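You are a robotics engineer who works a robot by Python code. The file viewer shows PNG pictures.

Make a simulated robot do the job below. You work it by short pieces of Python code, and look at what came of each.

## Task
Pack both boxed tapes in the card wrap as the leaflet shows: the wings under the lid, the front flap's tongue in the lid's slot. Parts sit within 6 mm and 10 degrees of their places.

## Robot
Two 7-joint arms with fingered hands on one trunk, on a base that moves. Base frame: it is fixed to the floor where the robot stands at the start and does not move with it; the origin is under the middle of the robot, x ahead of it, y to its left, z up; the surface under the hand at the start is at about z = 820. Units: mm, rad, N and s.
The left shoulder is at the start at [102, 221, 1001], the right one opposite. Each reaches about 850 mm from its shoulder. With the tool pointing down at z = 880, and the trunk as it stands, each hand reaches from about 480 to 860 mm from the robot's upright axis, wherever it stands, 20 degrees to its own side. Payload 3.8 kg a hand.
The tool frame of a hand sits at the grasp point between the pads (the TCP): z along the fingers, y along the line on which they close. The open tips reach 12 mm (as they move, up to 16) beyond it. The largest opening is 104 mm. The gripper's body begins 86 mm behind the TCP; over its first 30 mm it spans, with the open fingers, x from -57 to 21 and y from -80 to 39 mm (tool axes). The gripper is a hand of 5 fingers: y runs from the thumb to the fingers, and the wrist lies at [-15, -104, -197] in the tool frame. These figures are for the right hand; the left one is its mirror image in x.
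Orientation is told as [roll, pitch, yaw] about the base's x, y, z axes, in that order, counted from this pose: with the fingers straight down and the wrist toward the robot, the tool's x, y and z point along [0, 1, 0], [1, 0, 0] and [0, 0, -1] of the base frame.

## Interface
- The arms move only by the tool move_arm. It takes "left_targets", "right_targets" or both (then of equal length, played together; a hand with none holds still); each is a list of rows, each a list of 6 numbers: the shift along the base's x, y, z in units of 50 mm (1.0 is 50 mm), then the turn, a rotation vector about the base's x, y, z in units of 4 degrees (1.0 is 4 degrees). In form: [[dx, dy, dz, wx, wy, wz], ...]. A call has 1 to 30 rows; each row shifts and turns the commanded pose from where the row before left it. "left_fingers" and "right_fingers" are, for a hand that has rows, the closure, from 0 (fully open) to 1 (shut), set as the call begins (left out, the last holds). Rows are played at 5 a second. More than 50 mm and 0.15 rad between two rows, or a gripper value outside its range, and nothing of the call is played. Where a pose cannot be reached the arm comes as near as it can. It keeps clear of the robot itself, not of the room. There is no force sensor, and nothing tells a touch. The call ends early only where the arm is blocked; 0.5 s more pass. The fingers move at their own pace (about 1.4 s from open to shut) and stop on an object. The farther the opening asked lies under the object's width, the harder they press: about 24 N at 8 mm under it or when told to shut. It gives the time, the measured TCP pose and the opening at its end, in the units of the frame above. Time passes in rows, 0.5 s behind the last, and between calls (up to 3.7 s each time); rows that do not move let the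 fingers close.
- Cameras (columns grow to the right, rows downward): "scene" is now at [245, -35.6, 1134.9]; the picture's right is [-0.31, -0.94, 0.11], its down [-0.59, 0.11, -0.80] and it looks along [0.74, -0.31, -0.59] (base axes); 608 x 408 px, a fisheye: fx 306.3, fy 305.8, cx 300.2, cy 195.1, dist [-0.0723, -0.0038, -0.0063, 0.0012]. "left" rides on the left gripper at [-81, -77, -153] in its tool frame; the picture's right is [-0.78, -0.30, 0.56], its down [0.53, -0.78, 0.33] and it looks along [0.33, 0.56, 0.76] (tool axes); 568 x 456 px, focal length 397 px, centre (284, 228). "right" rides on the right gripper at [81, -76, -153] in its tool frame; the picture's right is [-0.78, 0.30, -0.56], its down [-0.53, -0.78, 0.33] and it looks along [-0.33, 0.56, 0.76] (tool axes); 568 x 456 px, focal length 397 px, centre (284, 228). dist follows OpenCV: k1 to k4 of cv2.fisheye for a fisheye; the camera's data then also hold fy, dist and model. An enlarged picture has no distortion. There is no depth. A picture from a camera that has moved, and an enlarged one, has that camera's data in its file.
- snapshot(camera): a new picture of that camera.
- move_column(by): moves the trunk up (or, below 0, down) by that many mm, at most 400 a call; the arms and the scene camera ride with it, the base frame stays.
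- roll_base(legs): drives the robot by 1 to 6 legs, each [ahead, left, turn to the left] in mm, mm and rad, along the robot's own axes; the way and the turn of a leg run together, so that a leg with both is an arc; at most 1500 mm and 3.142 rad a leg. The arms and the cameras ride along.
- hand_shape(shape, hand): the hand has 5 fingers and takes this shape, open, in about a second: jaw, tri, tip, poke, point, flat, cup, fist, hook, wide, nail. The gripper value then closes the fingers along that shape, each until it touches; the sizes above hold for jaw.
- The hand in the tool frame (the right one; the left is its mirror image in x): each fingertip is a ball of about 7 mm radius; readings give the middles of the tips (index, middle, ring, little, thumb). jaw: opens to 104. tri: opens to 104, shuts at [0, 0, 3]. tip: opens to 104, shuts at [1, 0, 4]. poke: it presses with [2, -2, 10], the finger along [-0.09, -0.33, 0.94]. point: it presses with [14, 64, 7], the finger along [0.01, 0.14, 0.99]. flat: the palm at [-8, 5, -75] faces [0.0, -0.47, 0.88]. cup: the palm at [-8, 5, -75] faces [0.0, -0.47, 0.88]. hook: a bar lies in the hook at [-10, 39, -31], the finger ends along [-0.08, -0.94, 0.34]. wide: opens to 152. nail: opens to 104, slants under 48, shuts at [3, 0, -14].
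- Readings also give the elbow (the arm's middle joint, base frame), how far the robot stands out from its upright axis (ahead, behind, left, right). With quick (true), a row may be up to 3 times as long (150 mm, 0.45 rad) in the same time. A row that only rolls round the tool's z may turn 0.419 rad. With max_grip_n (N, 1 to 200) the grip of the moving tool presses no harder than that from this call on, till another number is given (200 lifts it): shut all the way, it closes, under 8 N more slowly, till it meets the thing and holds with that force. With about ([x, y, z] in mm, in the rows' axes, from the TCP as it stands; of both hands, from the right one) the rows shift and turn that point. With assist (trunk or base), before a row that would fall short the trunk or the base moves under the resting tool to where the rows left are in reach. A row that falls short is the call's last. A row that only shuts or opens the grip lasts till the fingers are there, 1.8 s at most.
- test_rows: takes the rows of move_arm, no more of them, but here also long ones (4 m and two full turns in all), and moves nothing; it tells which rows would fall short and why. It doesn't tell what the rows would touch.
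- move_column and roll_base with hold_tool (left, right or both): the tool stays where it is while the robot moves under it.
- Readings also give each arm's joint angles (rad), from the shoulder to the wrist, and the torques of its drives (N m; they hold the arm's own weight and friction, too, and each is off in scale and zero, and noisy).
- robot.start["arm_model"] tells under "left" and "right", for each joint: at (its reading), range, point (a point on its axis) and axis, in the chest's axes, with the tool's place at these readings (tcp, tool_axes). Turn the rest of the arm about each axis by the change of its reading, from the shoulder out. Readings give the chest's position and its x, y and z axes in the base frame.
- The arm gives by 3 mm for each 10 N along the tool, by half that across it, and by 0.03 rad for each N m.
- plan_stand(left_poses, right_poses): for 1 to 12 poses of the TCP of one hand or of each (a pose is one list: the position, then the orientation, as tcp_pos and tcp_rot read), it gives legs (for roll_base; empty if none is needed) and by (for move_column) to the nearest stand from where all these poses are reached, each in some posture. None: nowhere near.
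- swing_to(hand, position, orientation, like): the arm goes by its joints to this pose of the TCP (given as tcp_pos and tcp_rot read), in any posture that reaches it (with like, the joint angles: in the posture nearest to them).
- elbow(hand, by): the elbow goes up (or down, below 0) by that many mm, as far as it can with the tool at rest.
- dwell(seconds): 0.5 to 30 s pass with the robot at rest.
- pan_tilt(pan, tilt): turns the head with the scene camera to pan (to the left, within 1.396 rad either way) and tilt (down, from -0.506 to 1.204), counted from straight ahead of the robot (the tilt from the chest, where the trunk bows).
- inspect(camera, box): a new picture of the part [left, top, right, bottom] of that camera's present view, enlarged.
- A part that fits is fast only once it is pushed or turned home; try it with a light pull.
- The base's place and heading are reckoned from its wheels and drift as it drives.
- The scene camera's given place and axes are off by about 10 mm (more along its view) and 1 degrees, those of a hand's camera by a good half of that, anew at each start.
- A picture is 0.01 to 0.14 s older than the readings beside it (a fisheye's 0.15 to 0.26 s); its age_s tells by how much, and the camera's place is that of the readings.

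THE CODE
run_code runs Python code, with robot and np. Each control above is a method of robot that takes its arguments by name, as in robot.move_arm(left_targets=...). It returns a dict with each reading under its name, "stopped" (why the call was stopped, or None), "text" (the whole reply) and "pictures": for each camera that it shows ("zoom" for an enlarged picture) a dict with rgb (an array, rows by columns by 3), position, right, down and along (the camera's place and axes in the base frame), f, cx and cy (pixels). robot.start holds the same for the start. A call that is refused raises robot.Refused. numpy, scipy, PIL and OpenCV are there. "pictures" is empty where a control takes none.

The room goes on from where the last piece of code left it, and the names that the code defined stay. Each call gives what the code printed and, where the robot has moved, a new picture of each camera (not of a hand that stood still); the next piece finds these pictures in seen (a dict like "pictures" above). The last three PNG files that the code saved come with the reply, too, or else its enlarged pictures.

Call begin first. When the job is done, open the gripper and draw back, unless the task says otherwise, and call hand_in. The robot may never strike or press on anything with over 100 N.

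Request:
begin()

```text
The code runs in /workdir/runs/start0.
time_s: 0.0
left_tcp_pos: [582.8, 108.2, 1110.9]
left_tcp_rot: [0.0, 0.001, 0.0]
left_gripper_width: 103.7
left_shape: jaw
left_fingertips: [[-6.1, 57.8, 2.9], [11.7, 59.2, 3.9], [28.1, 59.6, 0.1], [42.9, 58.0, -19.1], [-0.4, -58.5, 1.6]]
left_joint angles: [2.077, 0.424, -0.84, 1.496, 1.056, -2.011, 0.794]
left_joint torques: [21.16, 1.08, 3.5, 0.43, -0.43, 0.91, 0.1]
left_elbow: [369.0, 323.7, 1068.6]
right_tcp_pos: [393.1, -296.7, 1128.5]
right_tcp_rot: [-0.001, 0.001, 0.0]
right_gripper_width: 103.8
right_shape: jaw
right_fingertips: [[5.5, 57.7, 2.8], [-11.4, 58.6, 3.9], [-28.4, 58.7, -0.1], [-43.3, 56.7, -18.6], [-0.2, -58.1, 2.1]]
right_joint angles: [0.756, 2.051, 0.466, 2.002, 2.084, -1.557, 0.593]
right_joint torques: [3.33, 6.77, 3.98, -4.46, -0.34, 0.63, -0.03]
right_elbow: [68.7, -476.7, 1145.4]
trunk travel left (down, up): [-100.0, 356.0]
robot x, y, heading: [3.2, -2.2, 0.002]
stands out: [659.0, 316.0, 401.0, 553.0]
chest position: [64.5, 0.1, 1014.2]
chest axes: [[0.9459, 0.0, -0.3246], [0.0, 1.0, 0.0001], [0.3246, 0.0, 0.9459]]
head pan, tilt: [-0.337, 0.325]
at 0 s; pictures: scene, right, left
```

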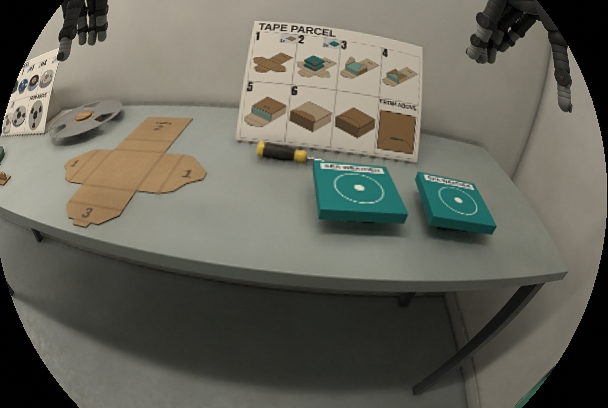

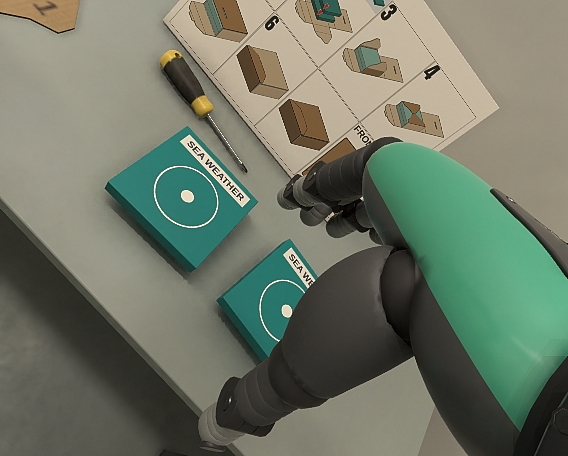

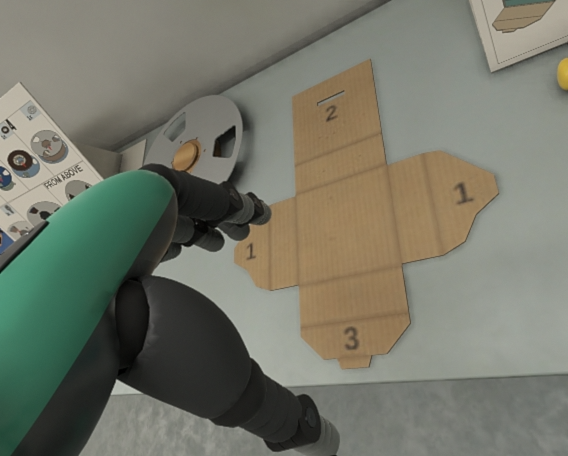

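```python
print(robot.start.keys())
for k,v in robot.start['pictures'].items():
    print(k,{a:(b if a!='rgb' else b.shape) for a,b in v.items()})
r=robot.inspect(camera='scene',box=[230,10,430,170])
r=robot.inspect(camera='scene',box=[240,25,340,95])
r=robot.inspect(camera='scene',box=[325,35,425,105])
print(r['text'])
```

```text
dict_keys(['stopped', 'text', 'time_s', 'left_tcp_pos', 'left_tcp_rot', 'left_gripper_width', 'left_shape', 'left_fingertips', 'left_joint angles', 'left_joint torques', 'left_elbow', 'right_tcp_pos', 'right_tcp_rot', 'right_gripper_width', 'right_shape', 'right_fingertips', 'right_joint angles', 'right_joint torques', 'right_elbow', 'trunk travel left (down, up)', 'robot x, y, heading', 'stands out', 'chest position', 'chest axes', 'head pan, tilt', 'pictures', 'arm_model'])
scene {'position': array([ 245. ,  -35.6, 1134.9]), 'right': array([-0.312, -0.944,  0.107]), 'down': array([-0.5922,  0.1052, -0.7989]), 'along': array([ 0.7429, -0.3126, -0.5919]), 'f': 306.3, 'cx': 300.2, 'cy': 195.1, 'fy': 305.8, 'dist': array([-0.0723, -0.0038, -0.0063,  0.0012]), 'model': 'fisheye', 'age_s': 0.222, 'rgb': (408, 608, 3)}
right {'position': array([ 317.9, -215.3, 1279.4]), 'right': array([ 0.2956, -0.7765,  0.5565]), 'down': array([-0.777 , -0.5343, -0.3327]), 'along': array([ 0.5557, -0.3342, -0.7613]), 'f': 397.1, 'cx': 284.0, 'cy': 228.0, 'age_s': 0.041, 'rgb': (456, 568, 3)}
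left {'position': array([ 505.6,   26.6, 1263.4]), 'right': array([-0.2973, -0.7763, -0.5557]), 'down': array([-0.7772,  0.5349, -0.3314]), 'along': array([ 0.5545,  0.3334, -0.7624]), 'f': 397.1, 'cx': 284.0, 'cy': 228.0, 'age_s': 0.048, 'rgb': (456, 568, 3)}
4.72 times; it has an f, cx and cy of its own
at 0 s; pictures: 002_zoom.png, 003_zoom.png, 004_zoom.png
```

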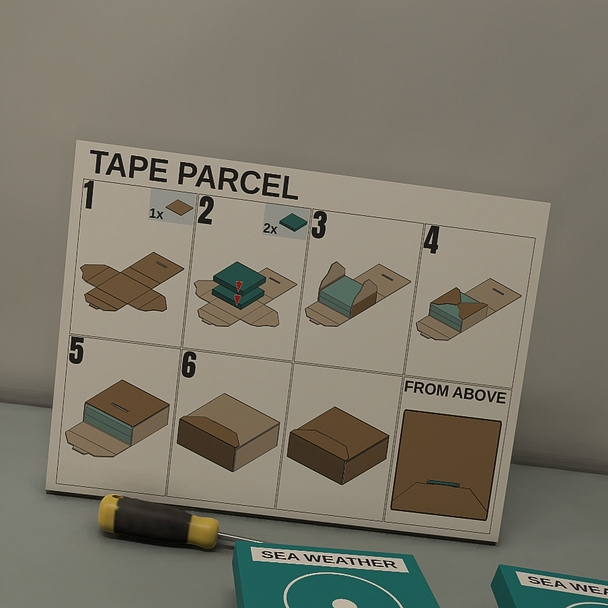

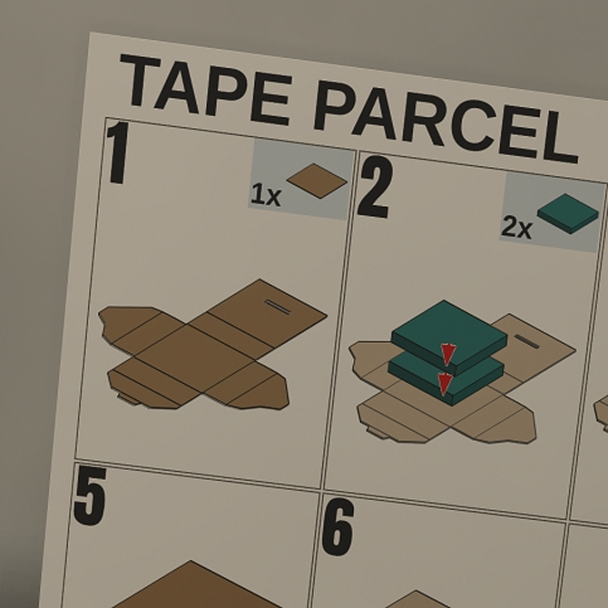

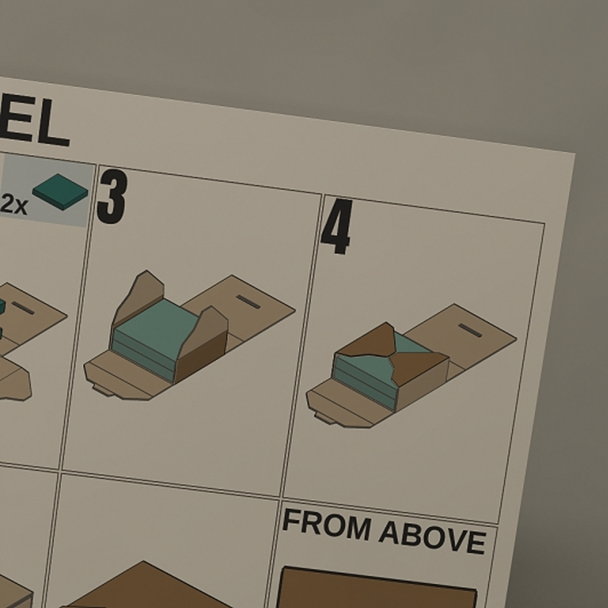

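```python
r=robot.inspect(camera='scene',box=[238,85,338,150])
r=robot.inspect(camera='scene',box=[325,90,425,165])
r=robot.inspect(camera='scene',box=[300,145,510,245])
print(r['text'])
```

```text
2.26 times; it has an f, cx and cy of its own
at 0 s; pictures: 005_zoom.png, 006_zoom.png, 007_zoom.png
```

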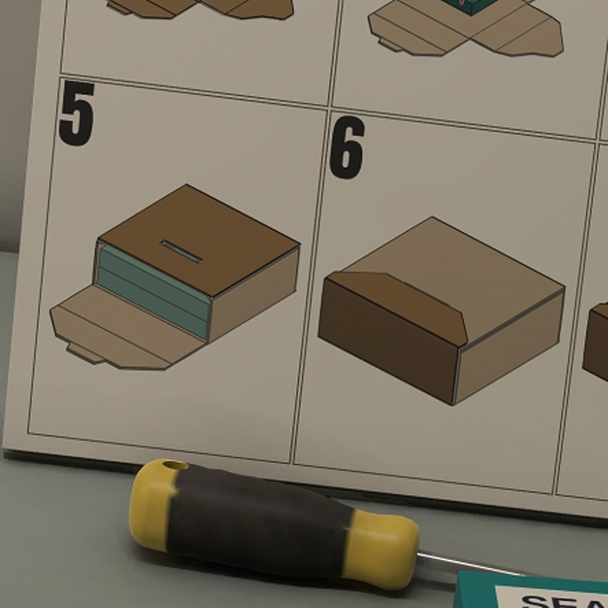

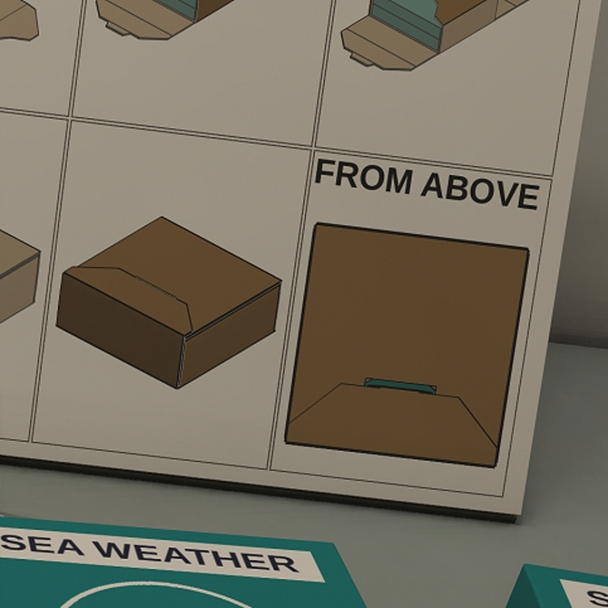

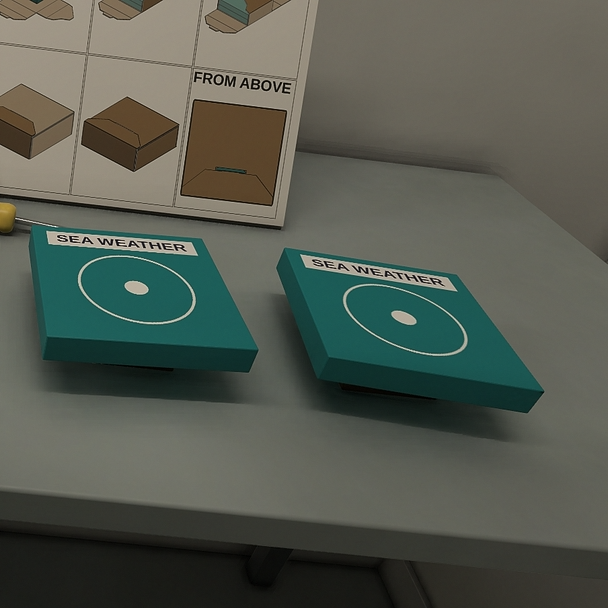

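```python
r=robot.inspect(camera='left',box=[220,40,520,380])
r=robot.inspect(camera='left',box=[280,280,420,380])
r=robot.inspect(camera='scene',box=[55,105,215,240])
print(r['text'])
print(robot.start['arm_model'])
```

```text
2.14 times; it has an f, cx and cy of its own
{'left': {'at': [2.07677, 0.42412, -0.83933, 1.4961, 1.05627, -2.0101, 0.79465], 'range': [[-1.15192, 2.96706], [-0.40143, 2.56563], [-2.56563, 2.56563], [0.03491, 2.51327], [-2.86234, 2.86234], [-2.00713, 2.00713], [-3.00197, 3.00197]], 'point': [[39.6, 152.1, 0.2], [39.6, 221.2, 0.2], [109.4, 257.2, 38.9], [270.7, 321.3, 150.9], [294.7, 267.2, 242.4], [295.6, 123.2, 412.8], [341.1, 123.2, 381.9]], 'axis': [[0.0, -1.0, 0.0], [-0.4849, 0.0001, 0.8746], [-0.7971, -0.4116, -0.4419], [0.6013, -0.6088, -0.5175], [-0.0037, 0.6456, -0.7637], [-0.3997, -0.701, -0.5907], [-0.828, -0.0002, 0.5607]], 'slides': [False, False, False, False, False, False, False], 'tcp': [458.3, 108.2, 260.0], 'tool_axes': [[-0.0005, 1.0, -0.0004], [0.9461, 0.0006, 0.3239], [0.3239, -0.0002, -0.9461]]}, 'right': {'at': [0.75555, 2.05163, 0.4653, 2.00242, 2.08357, -1.55718, 0.59376], 'range': [[-1.15192, 2.96706], [-0.40143, 2.56563], [-2.56563, 2.56563], [0.03491, 2.51327], [-2.86234, 2.86234], [-2.00713, 2.00713], [-3.00197, 3.00197]], 'point': [[39.6, -152.0, 0.2], [39.6, -221.0, 0.2], [11.8, -298.7, 29.7], [-41.9, -473.8, 125.2], [4.2, -436.4, 216.6], [110.2, -311.6, 368.1], [155.8, -311.6, 337.3]], 'axis': [[0.0, -1.0, 0.0], [-0.7276, 0.0, -0.6859], [-0.3173, -0.8866, 0.3366], [-0.87, 0.4134, 0.2687], [0.4755, 0.5594, 0.679], [0.3133, -0.8289, 0.4635], [0.8285, 0.0, -0.56]], 'slides': [False, False, False, False, False, False, False], 'tcp': [273.0, -296.6, 215.4], 'tool_axes': [[0.0, 1.0, 0.0], [0.9458, 0.0, 0.3246], [0.3246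, 0.0, -0.9458]]}}
at 0 s; pictures: 008_zoom.png, 009_zoom.png, 010_zoom.png
```

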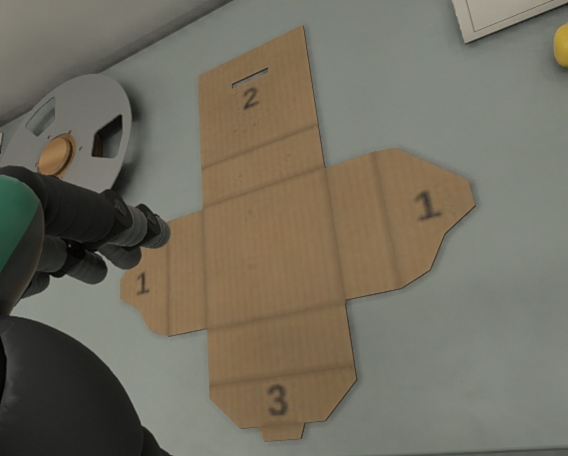

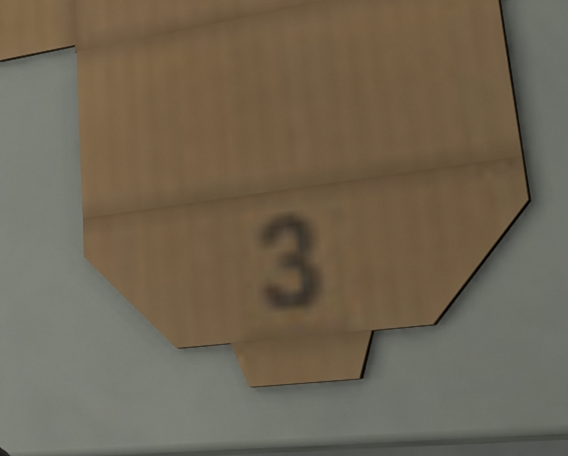

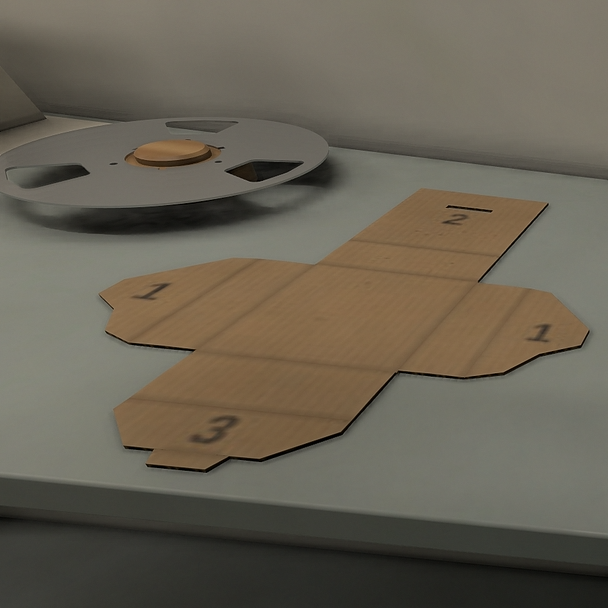

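```python
import cv2, json
from PIL import Image, ImageDraw
from scipy.spatial.transform import Rotation as Rot
np.set_printoptions(precision=1,suppress=True,linewidth=160)
def ray(p,u,v):
    if p.get('model')=='fisheye':
        K=np.array([[p['f'],0,p['cx']],[0,p['fy'],p['cy']],[0,0,1.]])
        xd=(u-p['cx'])/p['f']; yd=(v-p['cy'])/p['fy']; rd=np.hypot(xd,yd)
        k=p['dist']; th=rd
        for i in range(30):
            f=th*(1+k[0]*th**2+k[1]*th**4+k[2]*th**6+k[3]*th**8)-rd
            df=1+3*k[0]*th**2+5*k[1]*th**4+7*k[2]*th**6+9*k[3]*th**8
            th-=f/df
        s=np.sin(th)/max(rd,1e-9)
        d=xd*s*p['right']+yd*s*p['down']+np.cos(th)*p['along']
    else:
        d=(u-p['cx'])/p['f']*p['right']+(v-p['cy'])/p['f']*p['down']+p['along']
    return np.array(p['position'],float),d/np.linalg.norm(d)
def onz(p,u,v,z):
    o,d=ray(p,u,v); return o+d*(z-o[2])/d[2]
def proj(p,X):
    X=np.asarray(X,float)-p['position']
    x,y,z=X@p['right'],X@p['down'],X@p['along']
    if p.get('model')=='fisheye':
        r=np.hypot(x,y); th=np.arctan2(r,z); k=p['dist']
        rd=th*(1+k[0]*th**2+k[1]*th**4+k[2]*th**6+k[3]*th**8)
        return np.array([p['cx']+p['f']*rd*x/r,p['cy']+p['fy']*rd*y/r])
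    return np.array([p['cx']+p['f']*x/z,p['cy']+p['f']*y/z])
def tri(*obs):
    A=np.zeros((3,3));b=np.zeros(3);rs=[]
    for p,u,v in obs:
        o,d=ray(p,u,v);M=np.eye(3)-np.outer(d,d);A+=M;b+=M@o;rs.append((o,M))
    X=np.linalg.solve(A,b)
    return X,[round(float(np.linalg.norm(M@(X-o))),1) for o,M in rs]
S0=robot.start['pictures']
zl=robot.inspect(camera='left',box=[220,40,520,380])['pictures']['zoom']
zs=robot.inspect(camera='scene',box=[55,105,215,240])['pictures']['zoom']
pts={'lidFL':((198,75),(419,189)),'lidFR':((303,26),(549,203)),'baseFR':((326,167),(478,282)),'baseFL':((203,210),(319,264)),'baseNR':((346,299),(398,372)),'baseNL':((207,330),(194,350)),
'tongL':((264,441),(146,464)),'tongR':((302,438),(207,470)),'wingRtip':((476,205),(589,330)),'flapR':((356,380),(342,432)),'flapL':((209,399),(112,409))}
for k,(a,b) in pts.items():
    X,e=tri((zl,*a),(zs,*b)); print(k,X,e,onz(zl,*a,822),onz(zs,*b,822))
zb=robot.inspect(camera='scene',box=[300,145,510,245])['pictures']['zoom']
R0=S0['right']
pb={'b1NL':((106,186),(42,337)),'b1NR':((195,265),(258,349)),'b1FR':((257,202),(201,238)),'b1FL':((188,126),(31,225)),'b1c':((188,197),(135,288)),'b2c':((287,311),(404,318)),'b2FL':((289,239),(284,248)),'b2NL':((217,301),(327,358))}
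for k,(a,b) in pb.items():
    X,e=tri((R0,*a),(zb,*b)); print(k,X,e)
```

```text
lidFL [1027.3  112.2  835.1] [4.7, 4.7] [1042.3  119.5  822. ] [1062.8  113.9  822. ]
lidFR [982.1 -17.1 833.7] [7.5, 7.5] [992.8 -10.6 822. ] [1014.8  -24.   822. ]
baseFR [808.4  44.3 834.6] [5.2, 5.2] [816.2  50.1 822. ] [833.6  42.3 822. ]
baseFL [848.4 171.  839.4] [6.5, 6.5] [861.5 183.7 822. ] [883.7 176.  822. ]
baseNR [685.3  90.  832.2] [3.8, 3.8] [688.8  95.2 822. ] [700.8  90.3 822. ]
baseNL [725.7 218.3 838.6] [3.6, 3.6] [733.7 229.7 822. ] [752.4 228.3 822. ]
tongL [611.6 206.8 835.3] [3.0, 3.0] [614.1 215.6 822. ] [627.8 214.1 822. ]
tongR [600.5 175.2 834.7] [2.9, 2.9] [602.5 182.6 822. ] [615.5 180.8 822. ]
wingRtip [692.1 -37.1 849.1] [9.6, 9.6] [702.7 -31.  822. ] [738.  -47.7 822. ]
flapR [621.9 113.4 834.1] [4.2, 4.2] [624.2 120.1 822. ] [637.5 114.9 822. ]
flapL [665.5 241.1 837.9] [3.3, 3.3] [670.7 252.7 822. ] [687.7 251.9 822. ]
b1NL [ 526.3 -185.1  880.7] [2.2, 2.2]
b1NR [ 493.6 -307.6  884.3] [4.2, 4.2]
b1FR [ 611.5 -340.9  886.8] [2.6, 2.6]
b1FL [ 649.9 -220.7  884.2] [1.4, 1.4]
b1c [ 565.6 -263.9  881.8] [1.4, 1.4]
b2c [ 503.8 -433.8  882.3] [4.3, 4.3]
b2FL [ 592.4 -402.1  884.8] [3.4, 3.4]
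b2NL [ 473.  -345.2  885.7] [1.0, 1.0]
at 0 s; pictures: 011_zoom.png, 012_zoom.png, 013_zoom.png
```

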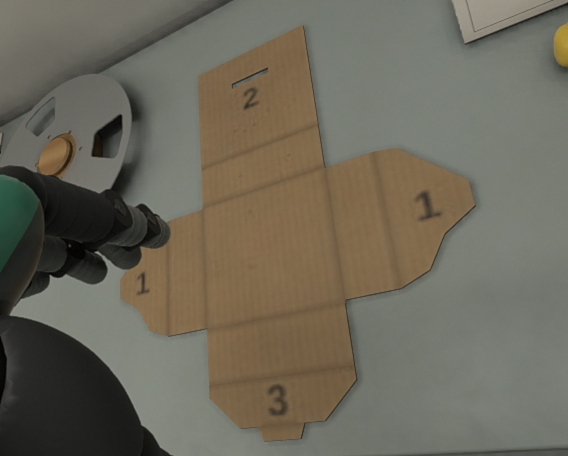

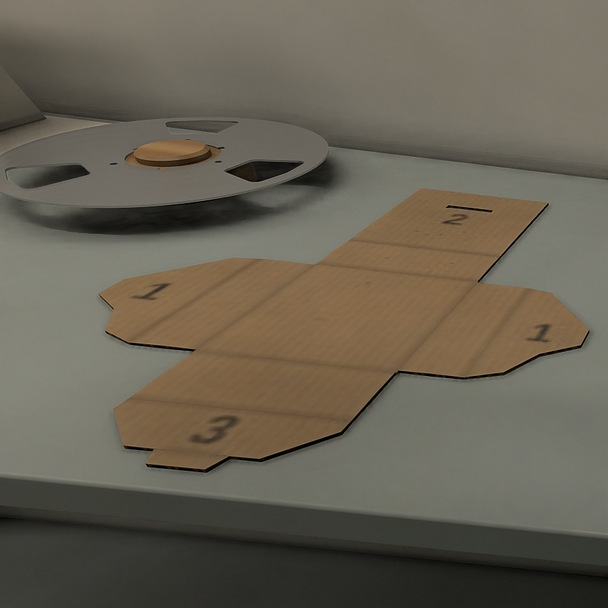

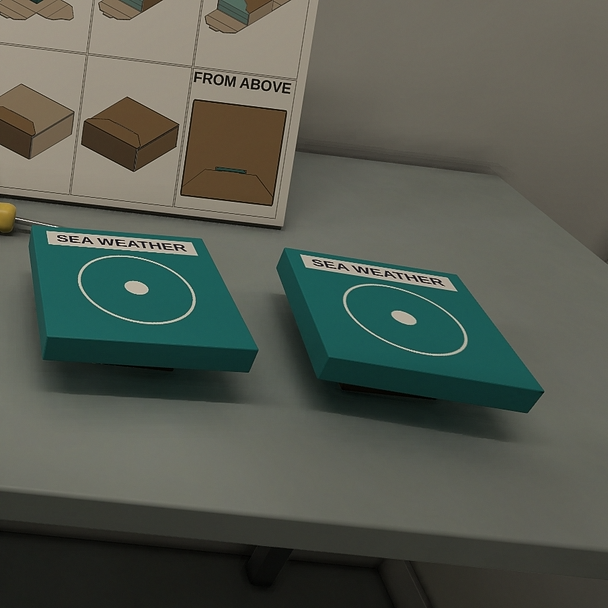

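```python
r=robot.inspect(camera='scene',box=[160,150,220,200])
r=robot.inspect(camera='scene',box=[60,190,130,235])
r=robot.inspect(camera='scene',box=[55,140,105,190])
```

```text
at 0 s; pictures: 014_zoom.png, 015_zoom.png, 016_zoom.png
```

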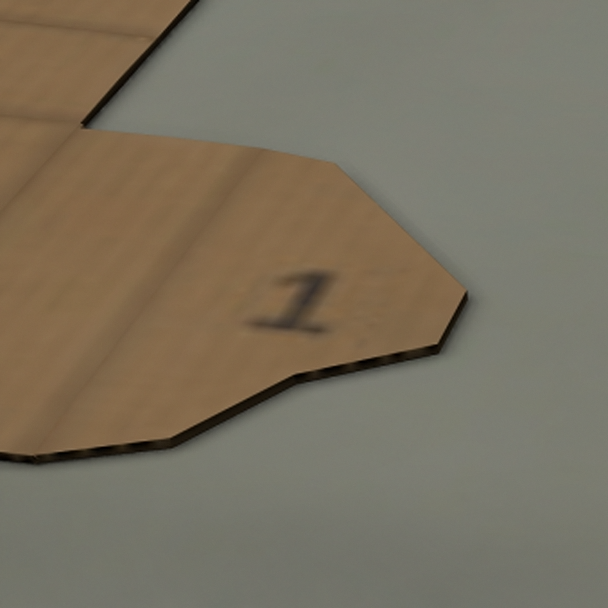

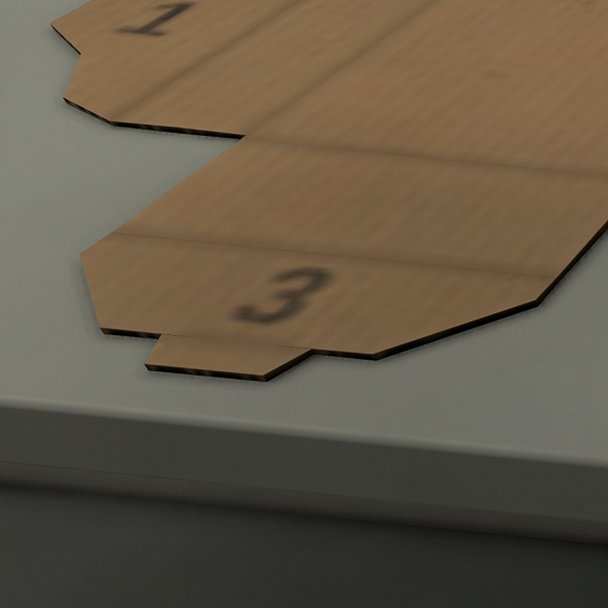

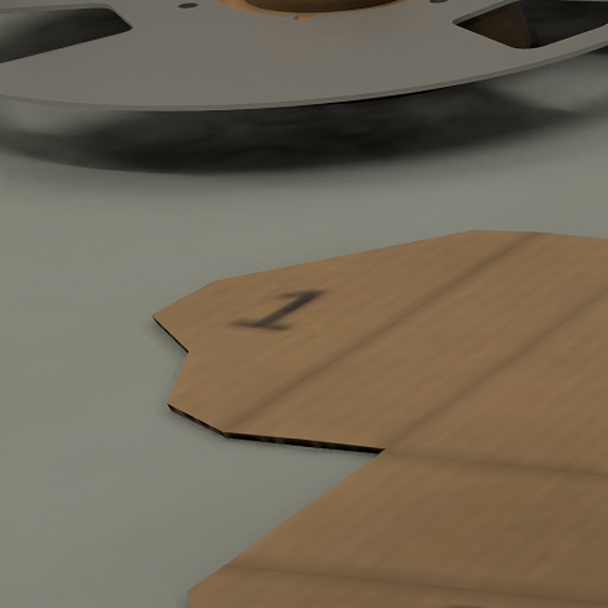

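```python
R00=np.array([[0,1,0],[1,0,0],[0,0,-1.]]).T
ST=dict(robot.start)
def upd(r):
    for k,v in r.items():
        if k not in('pictures','text'): ST[k]=v
    return r
def rpy2R(rpy): return Rot.from_euler('xyz',rpy).as_matrix()@R00
def R2rpy(R): return Rot.from_matrix(R@R00.T).as_euler('xyz')
def pose(h): return np.array(ST[h+'_tcp_pos'],float),rpy2R(ST[h+'_tcp_rot'])
def save(img,name):
    Image.fromarray(np.asarray(img).astype(np.uint8)).save(name)
r=upd(robot.pan_tilt(pan=0.9,tilt=0.6)); save(r['pictures']['scene']['rgb'],'a.png')
r=upd(robot.pan_tilt(pan=0.0,tilt=1.0)); save(r['pictures']['scene']['rgb'],'b.png')
r=upd(robot.pan_tilt(pan=0.2,tilt=0.3))
print(r['text'])
```

```text
Traceback (most recent call last):
  File "code6", line 13, in <module>
    r=upd(robot.pan_tilt(pan=0.9,tilt=0.6)); save(r['pictures']['scene']['rgb'],'a.png')
                                                  ~~~~~~~~~~~~~^^^^^^^^^
KeyError: 'scene'
at 2 s; pictures: scene
```

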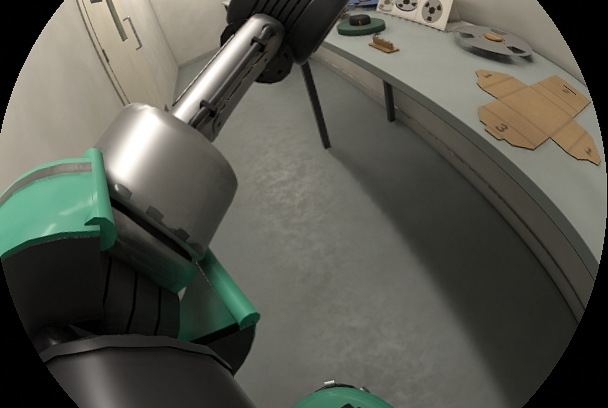

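```python
r=upd(robot.pan_tilt(pan=0.0,tilt=0.5))
r=upd(robot.move_column(by=100)); print(r['stopped'])
r=upd(robot.roll_base(legs=[[139,216,0],[0,0,-0.337]])); print(r['text'])
```

```text
None
time_s: 8.2
left_tcp_pos: [721.5, 124.4, 1210.4]
left_tcp_rot: [0.001, 0.004, -0.336]
left_gripper_width: 103.7
left_shape: jaw
left_fingertips: [[-6.1, 57.8, 2.9], [11.7, 59.2, 3.9], [28.1, 59.6, 0.1], [42.9, 58.0, -19.1], [-0.4, -58.5, 1.6]]
left_joint angles: [1.789, 0.288, -0.679, 1.368, 0.791, -2.009, 0.628]
left_joint torques: [22.52, 1.04, 2.79, 2.96, -0.27, 1.17, 0.17]
left_elbow: [555.6, 368.7, 1158.7]
right_tcp_pos: [409.8, -197.1, 1230.1]
right_tcp_rot: [0.0, -0.002, -0.334]
right_gripper_width: 104.0
right_shape: jaw
right_fingertips: [[5.5, 57.7, 2.8], [-11.4, 58.6, 3.9], [-28.4, 58.7, -0.1], [-43.3, 56.7, -18.6], [-0.2, -58.1, 2.1]]
right_joint angles: [0.452, 2.073, 0.478, 1.976, 2.026, -1.445, 0.585]
right_joint torques: [4.06, 7.48, 4.92, -4.97, -0.29, 0.59, -0.03]
right_elbow: [21.0, -247.0, 1274.1]
trunk travel left (down, up): [-201.0, 256.0]
robot x, y, heading: [132.6, 215.1, -0.331]
stands out: [659.0, 382.0, 364.0, 549.0]
chest position: [154.2, 206.0, 1127.6]
chest axes: [[0.9304, -0.3239, -0.1714], [0.3287, 0.9444, -0.0005], [0.162, -0.0558, 0.9852]]
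head pan, tilt: [-0.002, 0.499]
at 8 s; pictures: scene, right, left
```

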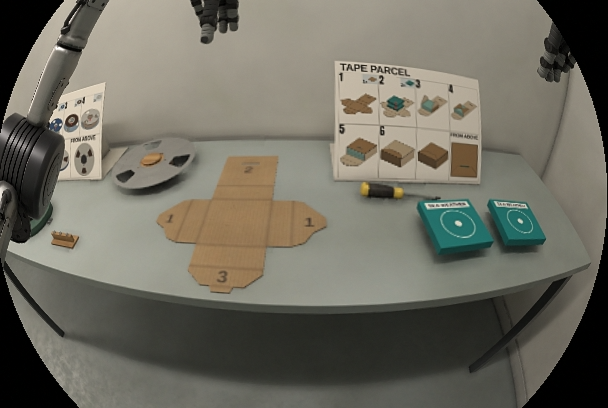

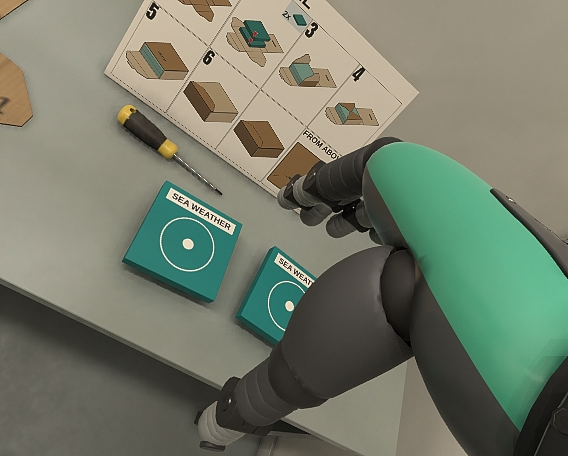

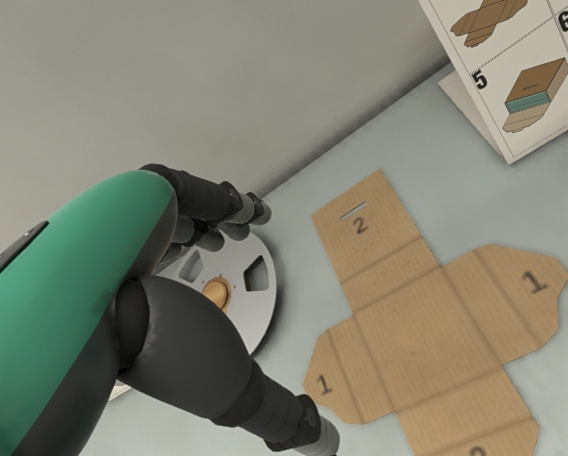

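```python
TH=-0.335; TO=np.array([132.6,215.1,0.])
RT=Rot.from_euler('z',TH).as_matrix()
def b2t(p): return RT.T@(np.asarray(p,float)-TO)
def t2b(p): return RT@np.asarray(p,float)+TO
def TP(h):
    p,R=pose(h); return b2t(p),RT.T@R
def ori(roll=0,pitch=0,yaw=0): return Rot.from_euler('xyz',[roll,pitch,yaw],degrees=True).as_matrix()@R00
def picT(p):
    q=dict(p); q['position']=b2t(p['position'])
    for k in('right','down','along'): q[k]=RT.T@np.asarray(p[k])
    return q
CMD={}
def sync(h=None):
    for k in([h] if h else['left','right']): CMD[k]=TP(k)
sync()
def show(h=None):
    for k in([h] if h else['left','right']):
        p,R=TP(k); cp,cR=CMD[k]
        print(k,'T',p,'rpy',np.degrees(R2rpy(R)),'err',p-cp,'rerr',np.degrees(Rot.from_matrix(R@cR.T).as_rotvec()),'w',ST[k+'_gripper_width'],'elb',b2t(ST[k+'_elbow']),'q',ST[k+'_joint angles'])
def interp(a,b,n):
    rv=Rot.from_matrix(b[1]@a[1].T).as_rotvec()
    return [(a[0]+(b[0]-a[0])*i/n,Rot.from_rotvec(rv*i/n).as_matrix()@a[1]) for i in range(1,n+1)]
def nsteps(a,b,step,rstep):
    return max(1,int(np.ceil(max(np.linalg.norm(b[0]-a[0])/step,np.linalg.norm(Rot.from_matrix(b[1]@a[1].T).as_rotvec())/rstep))))
def rows_of(start,seq):
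    rows=[];a=start
    for b in seq:
        rows.append(list(RT@(b[0]-a[0])/50)+list(RT@Rot.from_matrix(b[1]@a[1].T).as_rotvec()/np.radians(4)));a=b
    return [[float(x) for x in r] for r in rows]
def play(seqs,fing={},**kw):
    n=max(len(s) for s in seqs.values()); r=None
    seqs={h:list(s)+[s[-1]]*(n-len(s)) for h,s in seqs.items()}
    for i in range(0,n,30):
        a={}
        for h,s in seqs.items():
            a[h+'_targets']=rows_of(CMD[h],s[i:i+30])
            if h in fing and i==0: a[h+'_fingers']=fing[h]
        r=upd(robot.move_arm(**a,**kw))
        for h,s in seqs.items(): CMD[h]=s[i:i+30][-1]
        if r['stopped']:
            print('STOPPED',r['stopped']); 
            for h in seqs: show(h); sync(h)
            break
    return r
def mk(h,t):
    if isinstance(t,tuple) and len(t)==2:
        return (np.array(CMD[h][0] if t[0] is None else t[0],float),CMD[h][1] if t[1] is None else t[1])
    return (np.array(t,float),CMD[h][1])
def go(left=None,right=None,step=35,rstep=0.12,lf=None,rf=None,**kw):
    tg={h:mk(h,t) for h,t in(('left',left),('right',right)) if t is not None}
    n=max(nsteps(CMD[h],t,step,rstep) for h,t in tg.items())
    f={h:v for h,v in(('left',lf),('right',rf)) if v is not None}
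    return play({h:interp(CMD[h],t,n) for h,t in tg.items()},f,**kw)
def test(h,*ts):
    seq=[];a=CMD[h]
    for t in ts:
        b=mk(h,t); seq+=interp(a,b,nsteps(a,b,150,0.5)); a=b
    r=robot.test_rows(**{h+'_targets':rows_of(CMD[h],seq)})
    return r['text']
def snap(c):
    r=robot.snapshot(camera=c); p=picT(r['pictures'][c])
    if c!='scene': p['hand']=TP(c)
    p['cam']=c
    return p
def zoom(c,box):
    r=robot.inspect(camera=c,box=[int(x) for x in box]); p=picT(r['pictures']['zoom'])
    if c!='scene': p['hand']=TP(c)
    p['cam']=c
    return p
show()
print(b2t([770,140,822]),b2t([565,-264,875]),b2t([504,-434,875]))
print(test('left',([520,260,1050],ori(0,0,0))))
```

```text
left T [ 586.   108.  1210.4] rpy [ 0.1  0.2 -0.1] err [0. 0. 0.] rerr [0. 0. 0.] w 103.7 elb [ 349.   284.1 1158.7] q [1.789, 0.288, -0.679, 1.368, 0.791, -2.009, 0.628]
right T [ 397.3 -298.2 1230.1] rpy [ 0.  -0.1  0.1] err [0. 0. 0.] rerr [0. 0. 0.] w 104.0 elb [  46.5 -473.1 1274.1] q [0.452, 2.073, 0.478, 1.976, 2.026, -1.445, 0.585]
[626.7 138.6 822. ] [ 565.9 -310.3  875. ] [ 564.2 -490.9  875. ]
every row is in reach
left fingertips at the last pose, as now bent (base frame): [[762.0, 264.0, 1048.0], [768.0, 280.0, 1047.0], [775.0, 295.0, 1051.0], [777.0, 311.0, 1070.0], [653.0, 308.0, 1049.0]]
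at 8 s; pictures: scene
```

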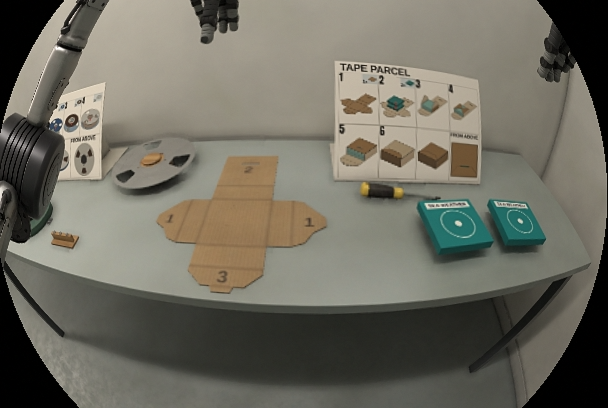

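```python
VL=[]
for t in [([520,200,1100],ori(0,0,0)),([520,150,1080],ori(0,0,25)),([570,290,1080],ori(0,5,-25)),([600,230,1090],ori(-10,20,0)),([480,210,1000],ori(0,-15,-5))]:
    tx=test('left',t)
    if 'every row' not in tx: print(tx); continue
    go(left=t); show('left'); VL.append(snap('left'))
save(np.vstack([np.hstack([v['rgb'] for v in VL[:2]]),np.hstack([v['rgb'] for v in VL[2:4]])]),'a.png')
```

```text
left T [ 517.2  197.8 1100.7] rpy [-0.1 -0.1  0. ] err [-2.8 -2.2  0.7] rerr [-0.1 -0.1 -0. ] w 103.7 elb [ 257.7  435.6 1112.8] q [1.604, 0.918, -0.867, 1.974, 1.171, -1.768, 0.852]
left T [ 520.3  147.2 1080.5] rpy [ 0.2 -0.3 24.9] err [ 0.3 -2.8  0.5] rerr [ 0.3 -0.2 -0.1] w 103.7 elb [ 296.5  394.6 1153.5] q [1.834, 0.737, -1.201, 1.934, 1.098, -1.937, 1.424]
left T [ 570.3  289.8 1078.7] rpy [ -0.2   4.5 -24.8] err [ 0.3 -0.2 -1.3] rerr [-0.4 -0.4  0.2] w 103.7 elb [ 230.3  464.2 1131.7] q [1.758, 1.058, -1.098, 1.578, 1.536, -1.487, 0.082]
left T [ 600.4  229.8 1090.6] rpy [-10.3  20.2   0.1] err [ 0.4 -0.2  0.6] rerr [-0.2  0.2  0.1] w 103.7 elb [ 296.5  393.3 1157.3] q [1.881, 0.724, -1.196, 1.218, 1.487, -1.709, 0.579]
left T [478.8 210.4 999.7] rpy [ -0.3 -15.5  -4.6] err [-1.2  0.4 -0.3] rerr [-0.3 -0.5  0.3] w 103.7 elb [ 139.7  503.3 1111.5] q [1.553, 1.407, -1.199, 2.445, 0.922, -1.19, 1.058]
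at 16 s; pictures: scene, left, a.png
```

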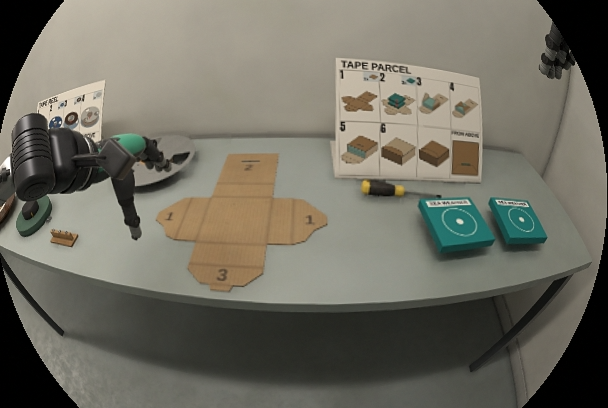

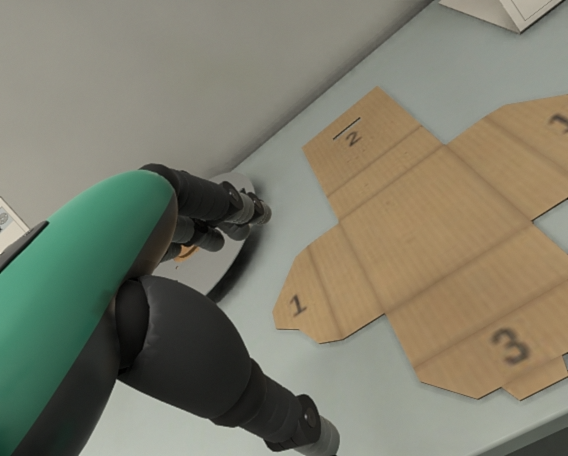

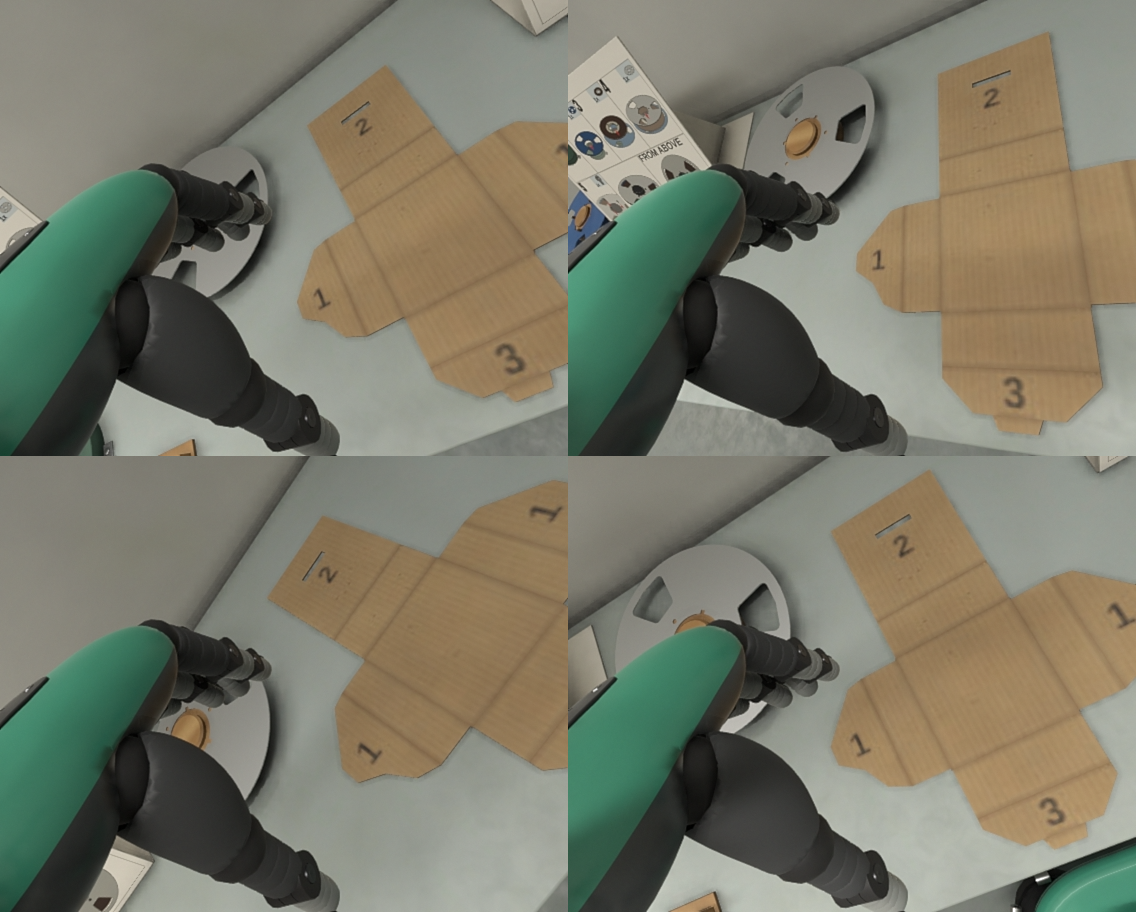

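```python
def settle(t=0.5): upd(robot.dwell(seconds=t))
settle(); VL.append(snap('left'))
go(left=([540,130,1150],ori(0,10,10))); settle(); VL.append(snap('left'))
go(left=([480,420,1120],ori(0,0,0))); 
VR=[]
go(right=([480,-150,1200],ori(0,0,0)))
for t in [([520,70,1120],ori(0,0,0)),([560,-10,1080],ori(0,5,25)),([600,40,1090],ori(10,20,0)),([500,40,1020],ori(0,-15,15)),([540,110,1130],ori(0,10,-15))]:
    tx=test('right',t)
    if 'every row' not in tx: print(tx); continue
    go(right=t); settle(); show('right'); VR.append(snap('right'))
save(np.vstack([np.hstack([v['rgb'] for v in VR[:2]]),np.hstack([v['rgb'] for v in VR[2:4]])]),'a.png')
```

```text
right hand would fall short: row 1, 2 (row 1: joint 2 at its end (1 is at the shoulder); short by 10.0 mm and 0.0 rad; another posture of the arm reaches the last pose; with assist the robot looks for a place from which the rows are in reach)
right fingertips at the last pose, as now bent (base frame): [[703.0, 97.0, 1116.0], [698.0, 81.0, 1115.0], [693.0, 65.0, 1119.0], [686.0, 52.0, 1138.0], [590.0, 130.0, 1117.0]]
right hand would fall short: row 2 (row 2: joint 2 at its end (1 is at the shoulder); short by 39.0 mm and 0.087 rad; another posture of the arm reaches the last pose; with assist the robot looks for a place from which the rows are in reach)
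right fingertips at the last pose, as now bent (base frame): [[714.0, 34.0, 1071.0], [717.0, 17.0, 1070.0], [719.0, 0.0, 1074.0], [720.0, -15.0, 1093.0], [599.0, 16.0, 1082.0]]
right hand would fall short: row 1, 2 (row 1: joint 2 at its end (1 is at the shoulder); short by 19.0 mm and 0.035 rad; another posture of the arm reaches the last pose; with assist the robot looks for a place from which the rows are in reach)
right fingertips at the last pose, as now bent (base frame): [[765.0, 45.0, 1067.0], [759.0, 29.0, 1063.0], [753.0, 12.0, 1064.0], [751.0, -6.0, 1080.0], [659.0, 75.0, 1107.0]]
right hand would fall short: row 2 (row 2: joint 1, 2 at its end (1 is at the shoulder); short by 31.0 mm and 0.052 rad; another posture of the arm reaches the last pose; with assist the robot looks for a place from which the rows are in reach)
right fingertips at the last pose, as now bent (base frame): [[674.0, 91.0, 1031.0], [674.0, 74.0, 1030.0], [672.0, 57.0, 1034.0], [664.0, 42.0, 1052.0], [561.0, 93.0, 1001.0]]
right hand would fall short: row 1, 2 (row 1: joint 2 at its end (1 is at the shoulder); short by 50.0 mm and 0.052 rad; another posture of the arm reaches the last pose; with assist the robot looks for a place from which the rows are in reach)
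right fingertips at the last pose, as now bent (base frame): [[728.0, 115.0, 1116.0], [719.0, 101.0, 1115.0], [710.0, 86.0, 1119.0], [703.0, 73.0, 1138.0], [630.0, 175.0, 1137.0]]
Traceback (most recent call last):
  File "code10", line 12, in <module>
    save(np.vstack([np.hstack([v['rgb'] for v in VR[:2]]),np.hstack([v['rgb'] for v in VR[2:4]])]),'a.png')
                    ~~~~~~~~~^^^^^^^^^^^^^^^^^^^^^^^^^^^^
ValueError: need at least one array to concatenate
at 23 s; pictures: scene, right, left
```

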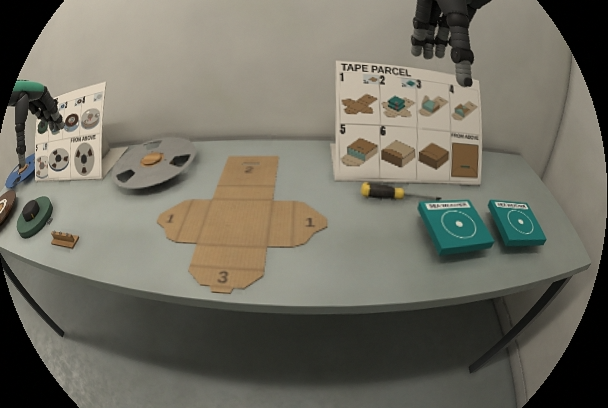

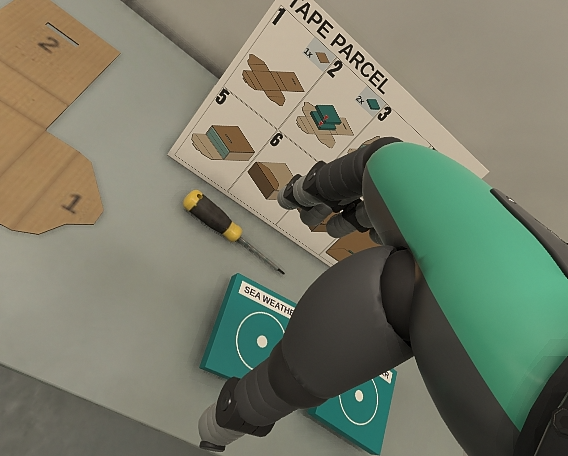

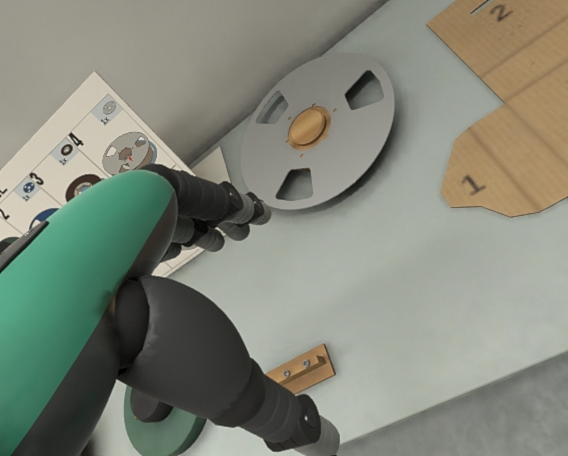

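```python
print(ST['right_joint angles']); show()
def swing(h,p,R,like=None):
    a=dict(hand=h,position=[float(x) for x in t2b(p)],orientation=[float(x) for x in R2rpy(RT@R)])
    if like is not None: a['like']=[float(x) for x in like]
    r=upd(robot.swing_to(**a)); 
    if r['stopped']: print('STOPPED',r['stopped'])
    CMD[h]=(np.array(p,float),R); show(h); return r
swing('right',[480,-180,1150],ori(),like=[1.6,0.92,-0.87,1.97,1.17,-1.77,0.85])
VR=[]
for t in [([520,70,1120],ori(0,0,0)),([560,-10,1080],ori(0,5,25)),([600,40,1090],ori(10,20,0)),([500,40,1020],ori(0,-15,15)),([540,110,1130],ori(0,10,-15))]:
    tx=test('right',t)
    if 'every row' not in tx: print(tx); continue
    go(right=t); settle(); show('right'); VR.append(snap('right'))
```

```text
[-0.084, 2.454, 0.846, 1.852, 2.007, -1.213, 0.895]
left T [ 478.5  417.9 1122. ] rpy [-0.2  0.  -0.1] err [-1.5 -2.1  2. ] rerr [-0.2  0.  -0.1] w 103.7 elb [ 108.5  506.5 1138.1] q [1.817, 1.494, -1.059, 1.824, 1.518, -1.524, 0.319]
right T [ 479.7 -149.6 1198.4] rpy [-0.1 -0.1  0.1] err [-0.3  0.4 -1.6] rerr [-0.1 -0.1  0.1] w 104.0 elb [ 142.  -389.8 1346.9] q [-0.084, 2.454, 0.846, 1.852, 2.007, -1.213, 0.895]
right T [ 479.9 -180.1 1148. ] rpy [ 0.1 -0.1  0.2] err [-0.1 -0.1 -2. ] rerr [ 0.1 -0.1  0.2] w 104.0 elb [ 247.3 -443.2 1170.8] q [1.918, 0.942, -1.066, 1.998, 1.37, -1.782, 0.963]
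right T [ 517.1   71.4 1117.3] rpy [ 0.1 -0.1  0.2] err [-2.9  1.4 -2.7] rerr [ 0.1 -0.1  0.2] w 104.0 elb [ 339.1 -246.6 1213.1] q [2.023, 0.187, -1.328, 1.538, 1.204, -1.719, 1.278]
right T [ 557.4  -10.5 1077.5] rpy [ 0.1  5.  25. ] err [-2.6 -0.5 -2.5] rerr [ 0.1  0.1 -0. ] w 104.0 elb [ 329.5 -328.5 1171. ] q [1.883, 0.464, -1.29, 1.564, 1.353, -1.477, 0.661]
right T [ 599.9   43.  1088.8] rpy [10.2 20.1  0.2] err [-0.1  3.  -1.2] rerr [0.2 0.1 0.2] w 104.0 elb [ 346.4 -224.5 1189.7] q [1.936, 0.105, -1.279, 0.955, 1.417, -1.63, 0.93]
right T [ 500.9   39.1 1018.3] rpy [  0.1 -15.1  15.2] err [ 0.9 -0.9 -1.7] rerr [ 0.1 -0.1  0.3] w 104.0 elb [ 327.5 -340.9 1153.9] q [1.843, 0.52, -1.484, 2.08, 0.836, -1.41, 1.346]
right T [ 542.8  110.2 1128.9] rpy [  0.1  10.  -14.9] err [ 2.8  0.2 -1.1] rerr [0.1 0.  0.1] w 104.0 elb [ 328.2 -161.6 1235.1] q [2.114, -0.108, -1.384, 0.993, 1.339, -1.792, 1.307]
at 39 s; pictures: scene, right
```

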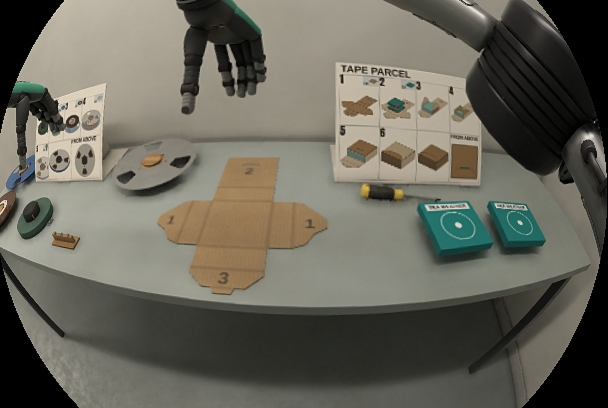

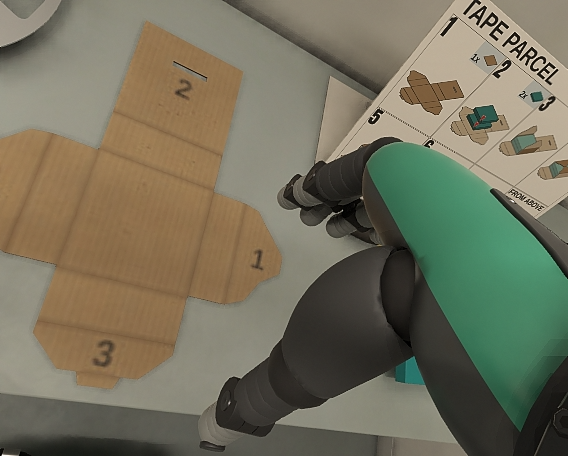

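```python
def projN(p,X):
    X=np.asarray(X,float)-p['position']
    x,y,z=X@p['right'],X@p['down'],X@p['along']
    if p.get('model')=='fisheye':
        r=np.hypot(x,y)+1e-9; th=np.arctan2(r,z); k=p['dist']
        rd=th*(1+k[0]*th**2+k[1]*th**4+k[2]*th**6+k[3]*th**8)
        return np.stack([p['cx']+p['f']*rd*x/r,p['cy']+p['fy']*rd*y/r],-1)
    z=np.where(z>1,z,1)
    return np.stack([p['cx']+p['f']*x/z,p['cy']+p['f']*y/z],-1)
def topview(p,x0,x1,y0,y1,z,s=2,grid=50):
    # image: up=+X, right=-Y ; pixel (u,v) -> Y=y1-u/s, X=x1-v/s
    u,v=np.meshgrid(np.arange(int((y1-y0)*s)),np.arange(int((x1-x0)*s)))
    P=np.stack([x1-v/s,y1-u/s,np.full(u.shape,z)],-1)
    uv=projN(p,P).astype(np.float32)
    im=cv2.remap(p['rgb'],uv[...,0],uv[...,1],cv2.INTER_CUBIC)
    if grid:
        im=im.copy()
        for x in range(int(np.ceil(x0/grid))*grid,int(x1),grid):
            cv2.line(im,(0,int((x1-x)*s)),(12,int((x1-x)*s)),(255,0,0),1); cv2.putText(im,str(x),(14,int((x1-x)*s)+4),0,0.4,(255,0,0),1)
        for y in range(int(np.ceil(y0/grid))*grid,int(y1),grid):
            cv2.line(im,(int((y1-y)*s),0),(int((y1-y)*s),12),(255,0,0),1); cv2.putText(im,str(y),(int((y1-y)*s)-12,24),0,0.4,(255,0,0),1)
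    return im
save(topview(VL[6],420,920,-100,380,823),'a.png')
save(topview(VR[0],420,920,-100,380,823),'b.png')
```

```text
at 39 s; pictures: a.png, b.png
```

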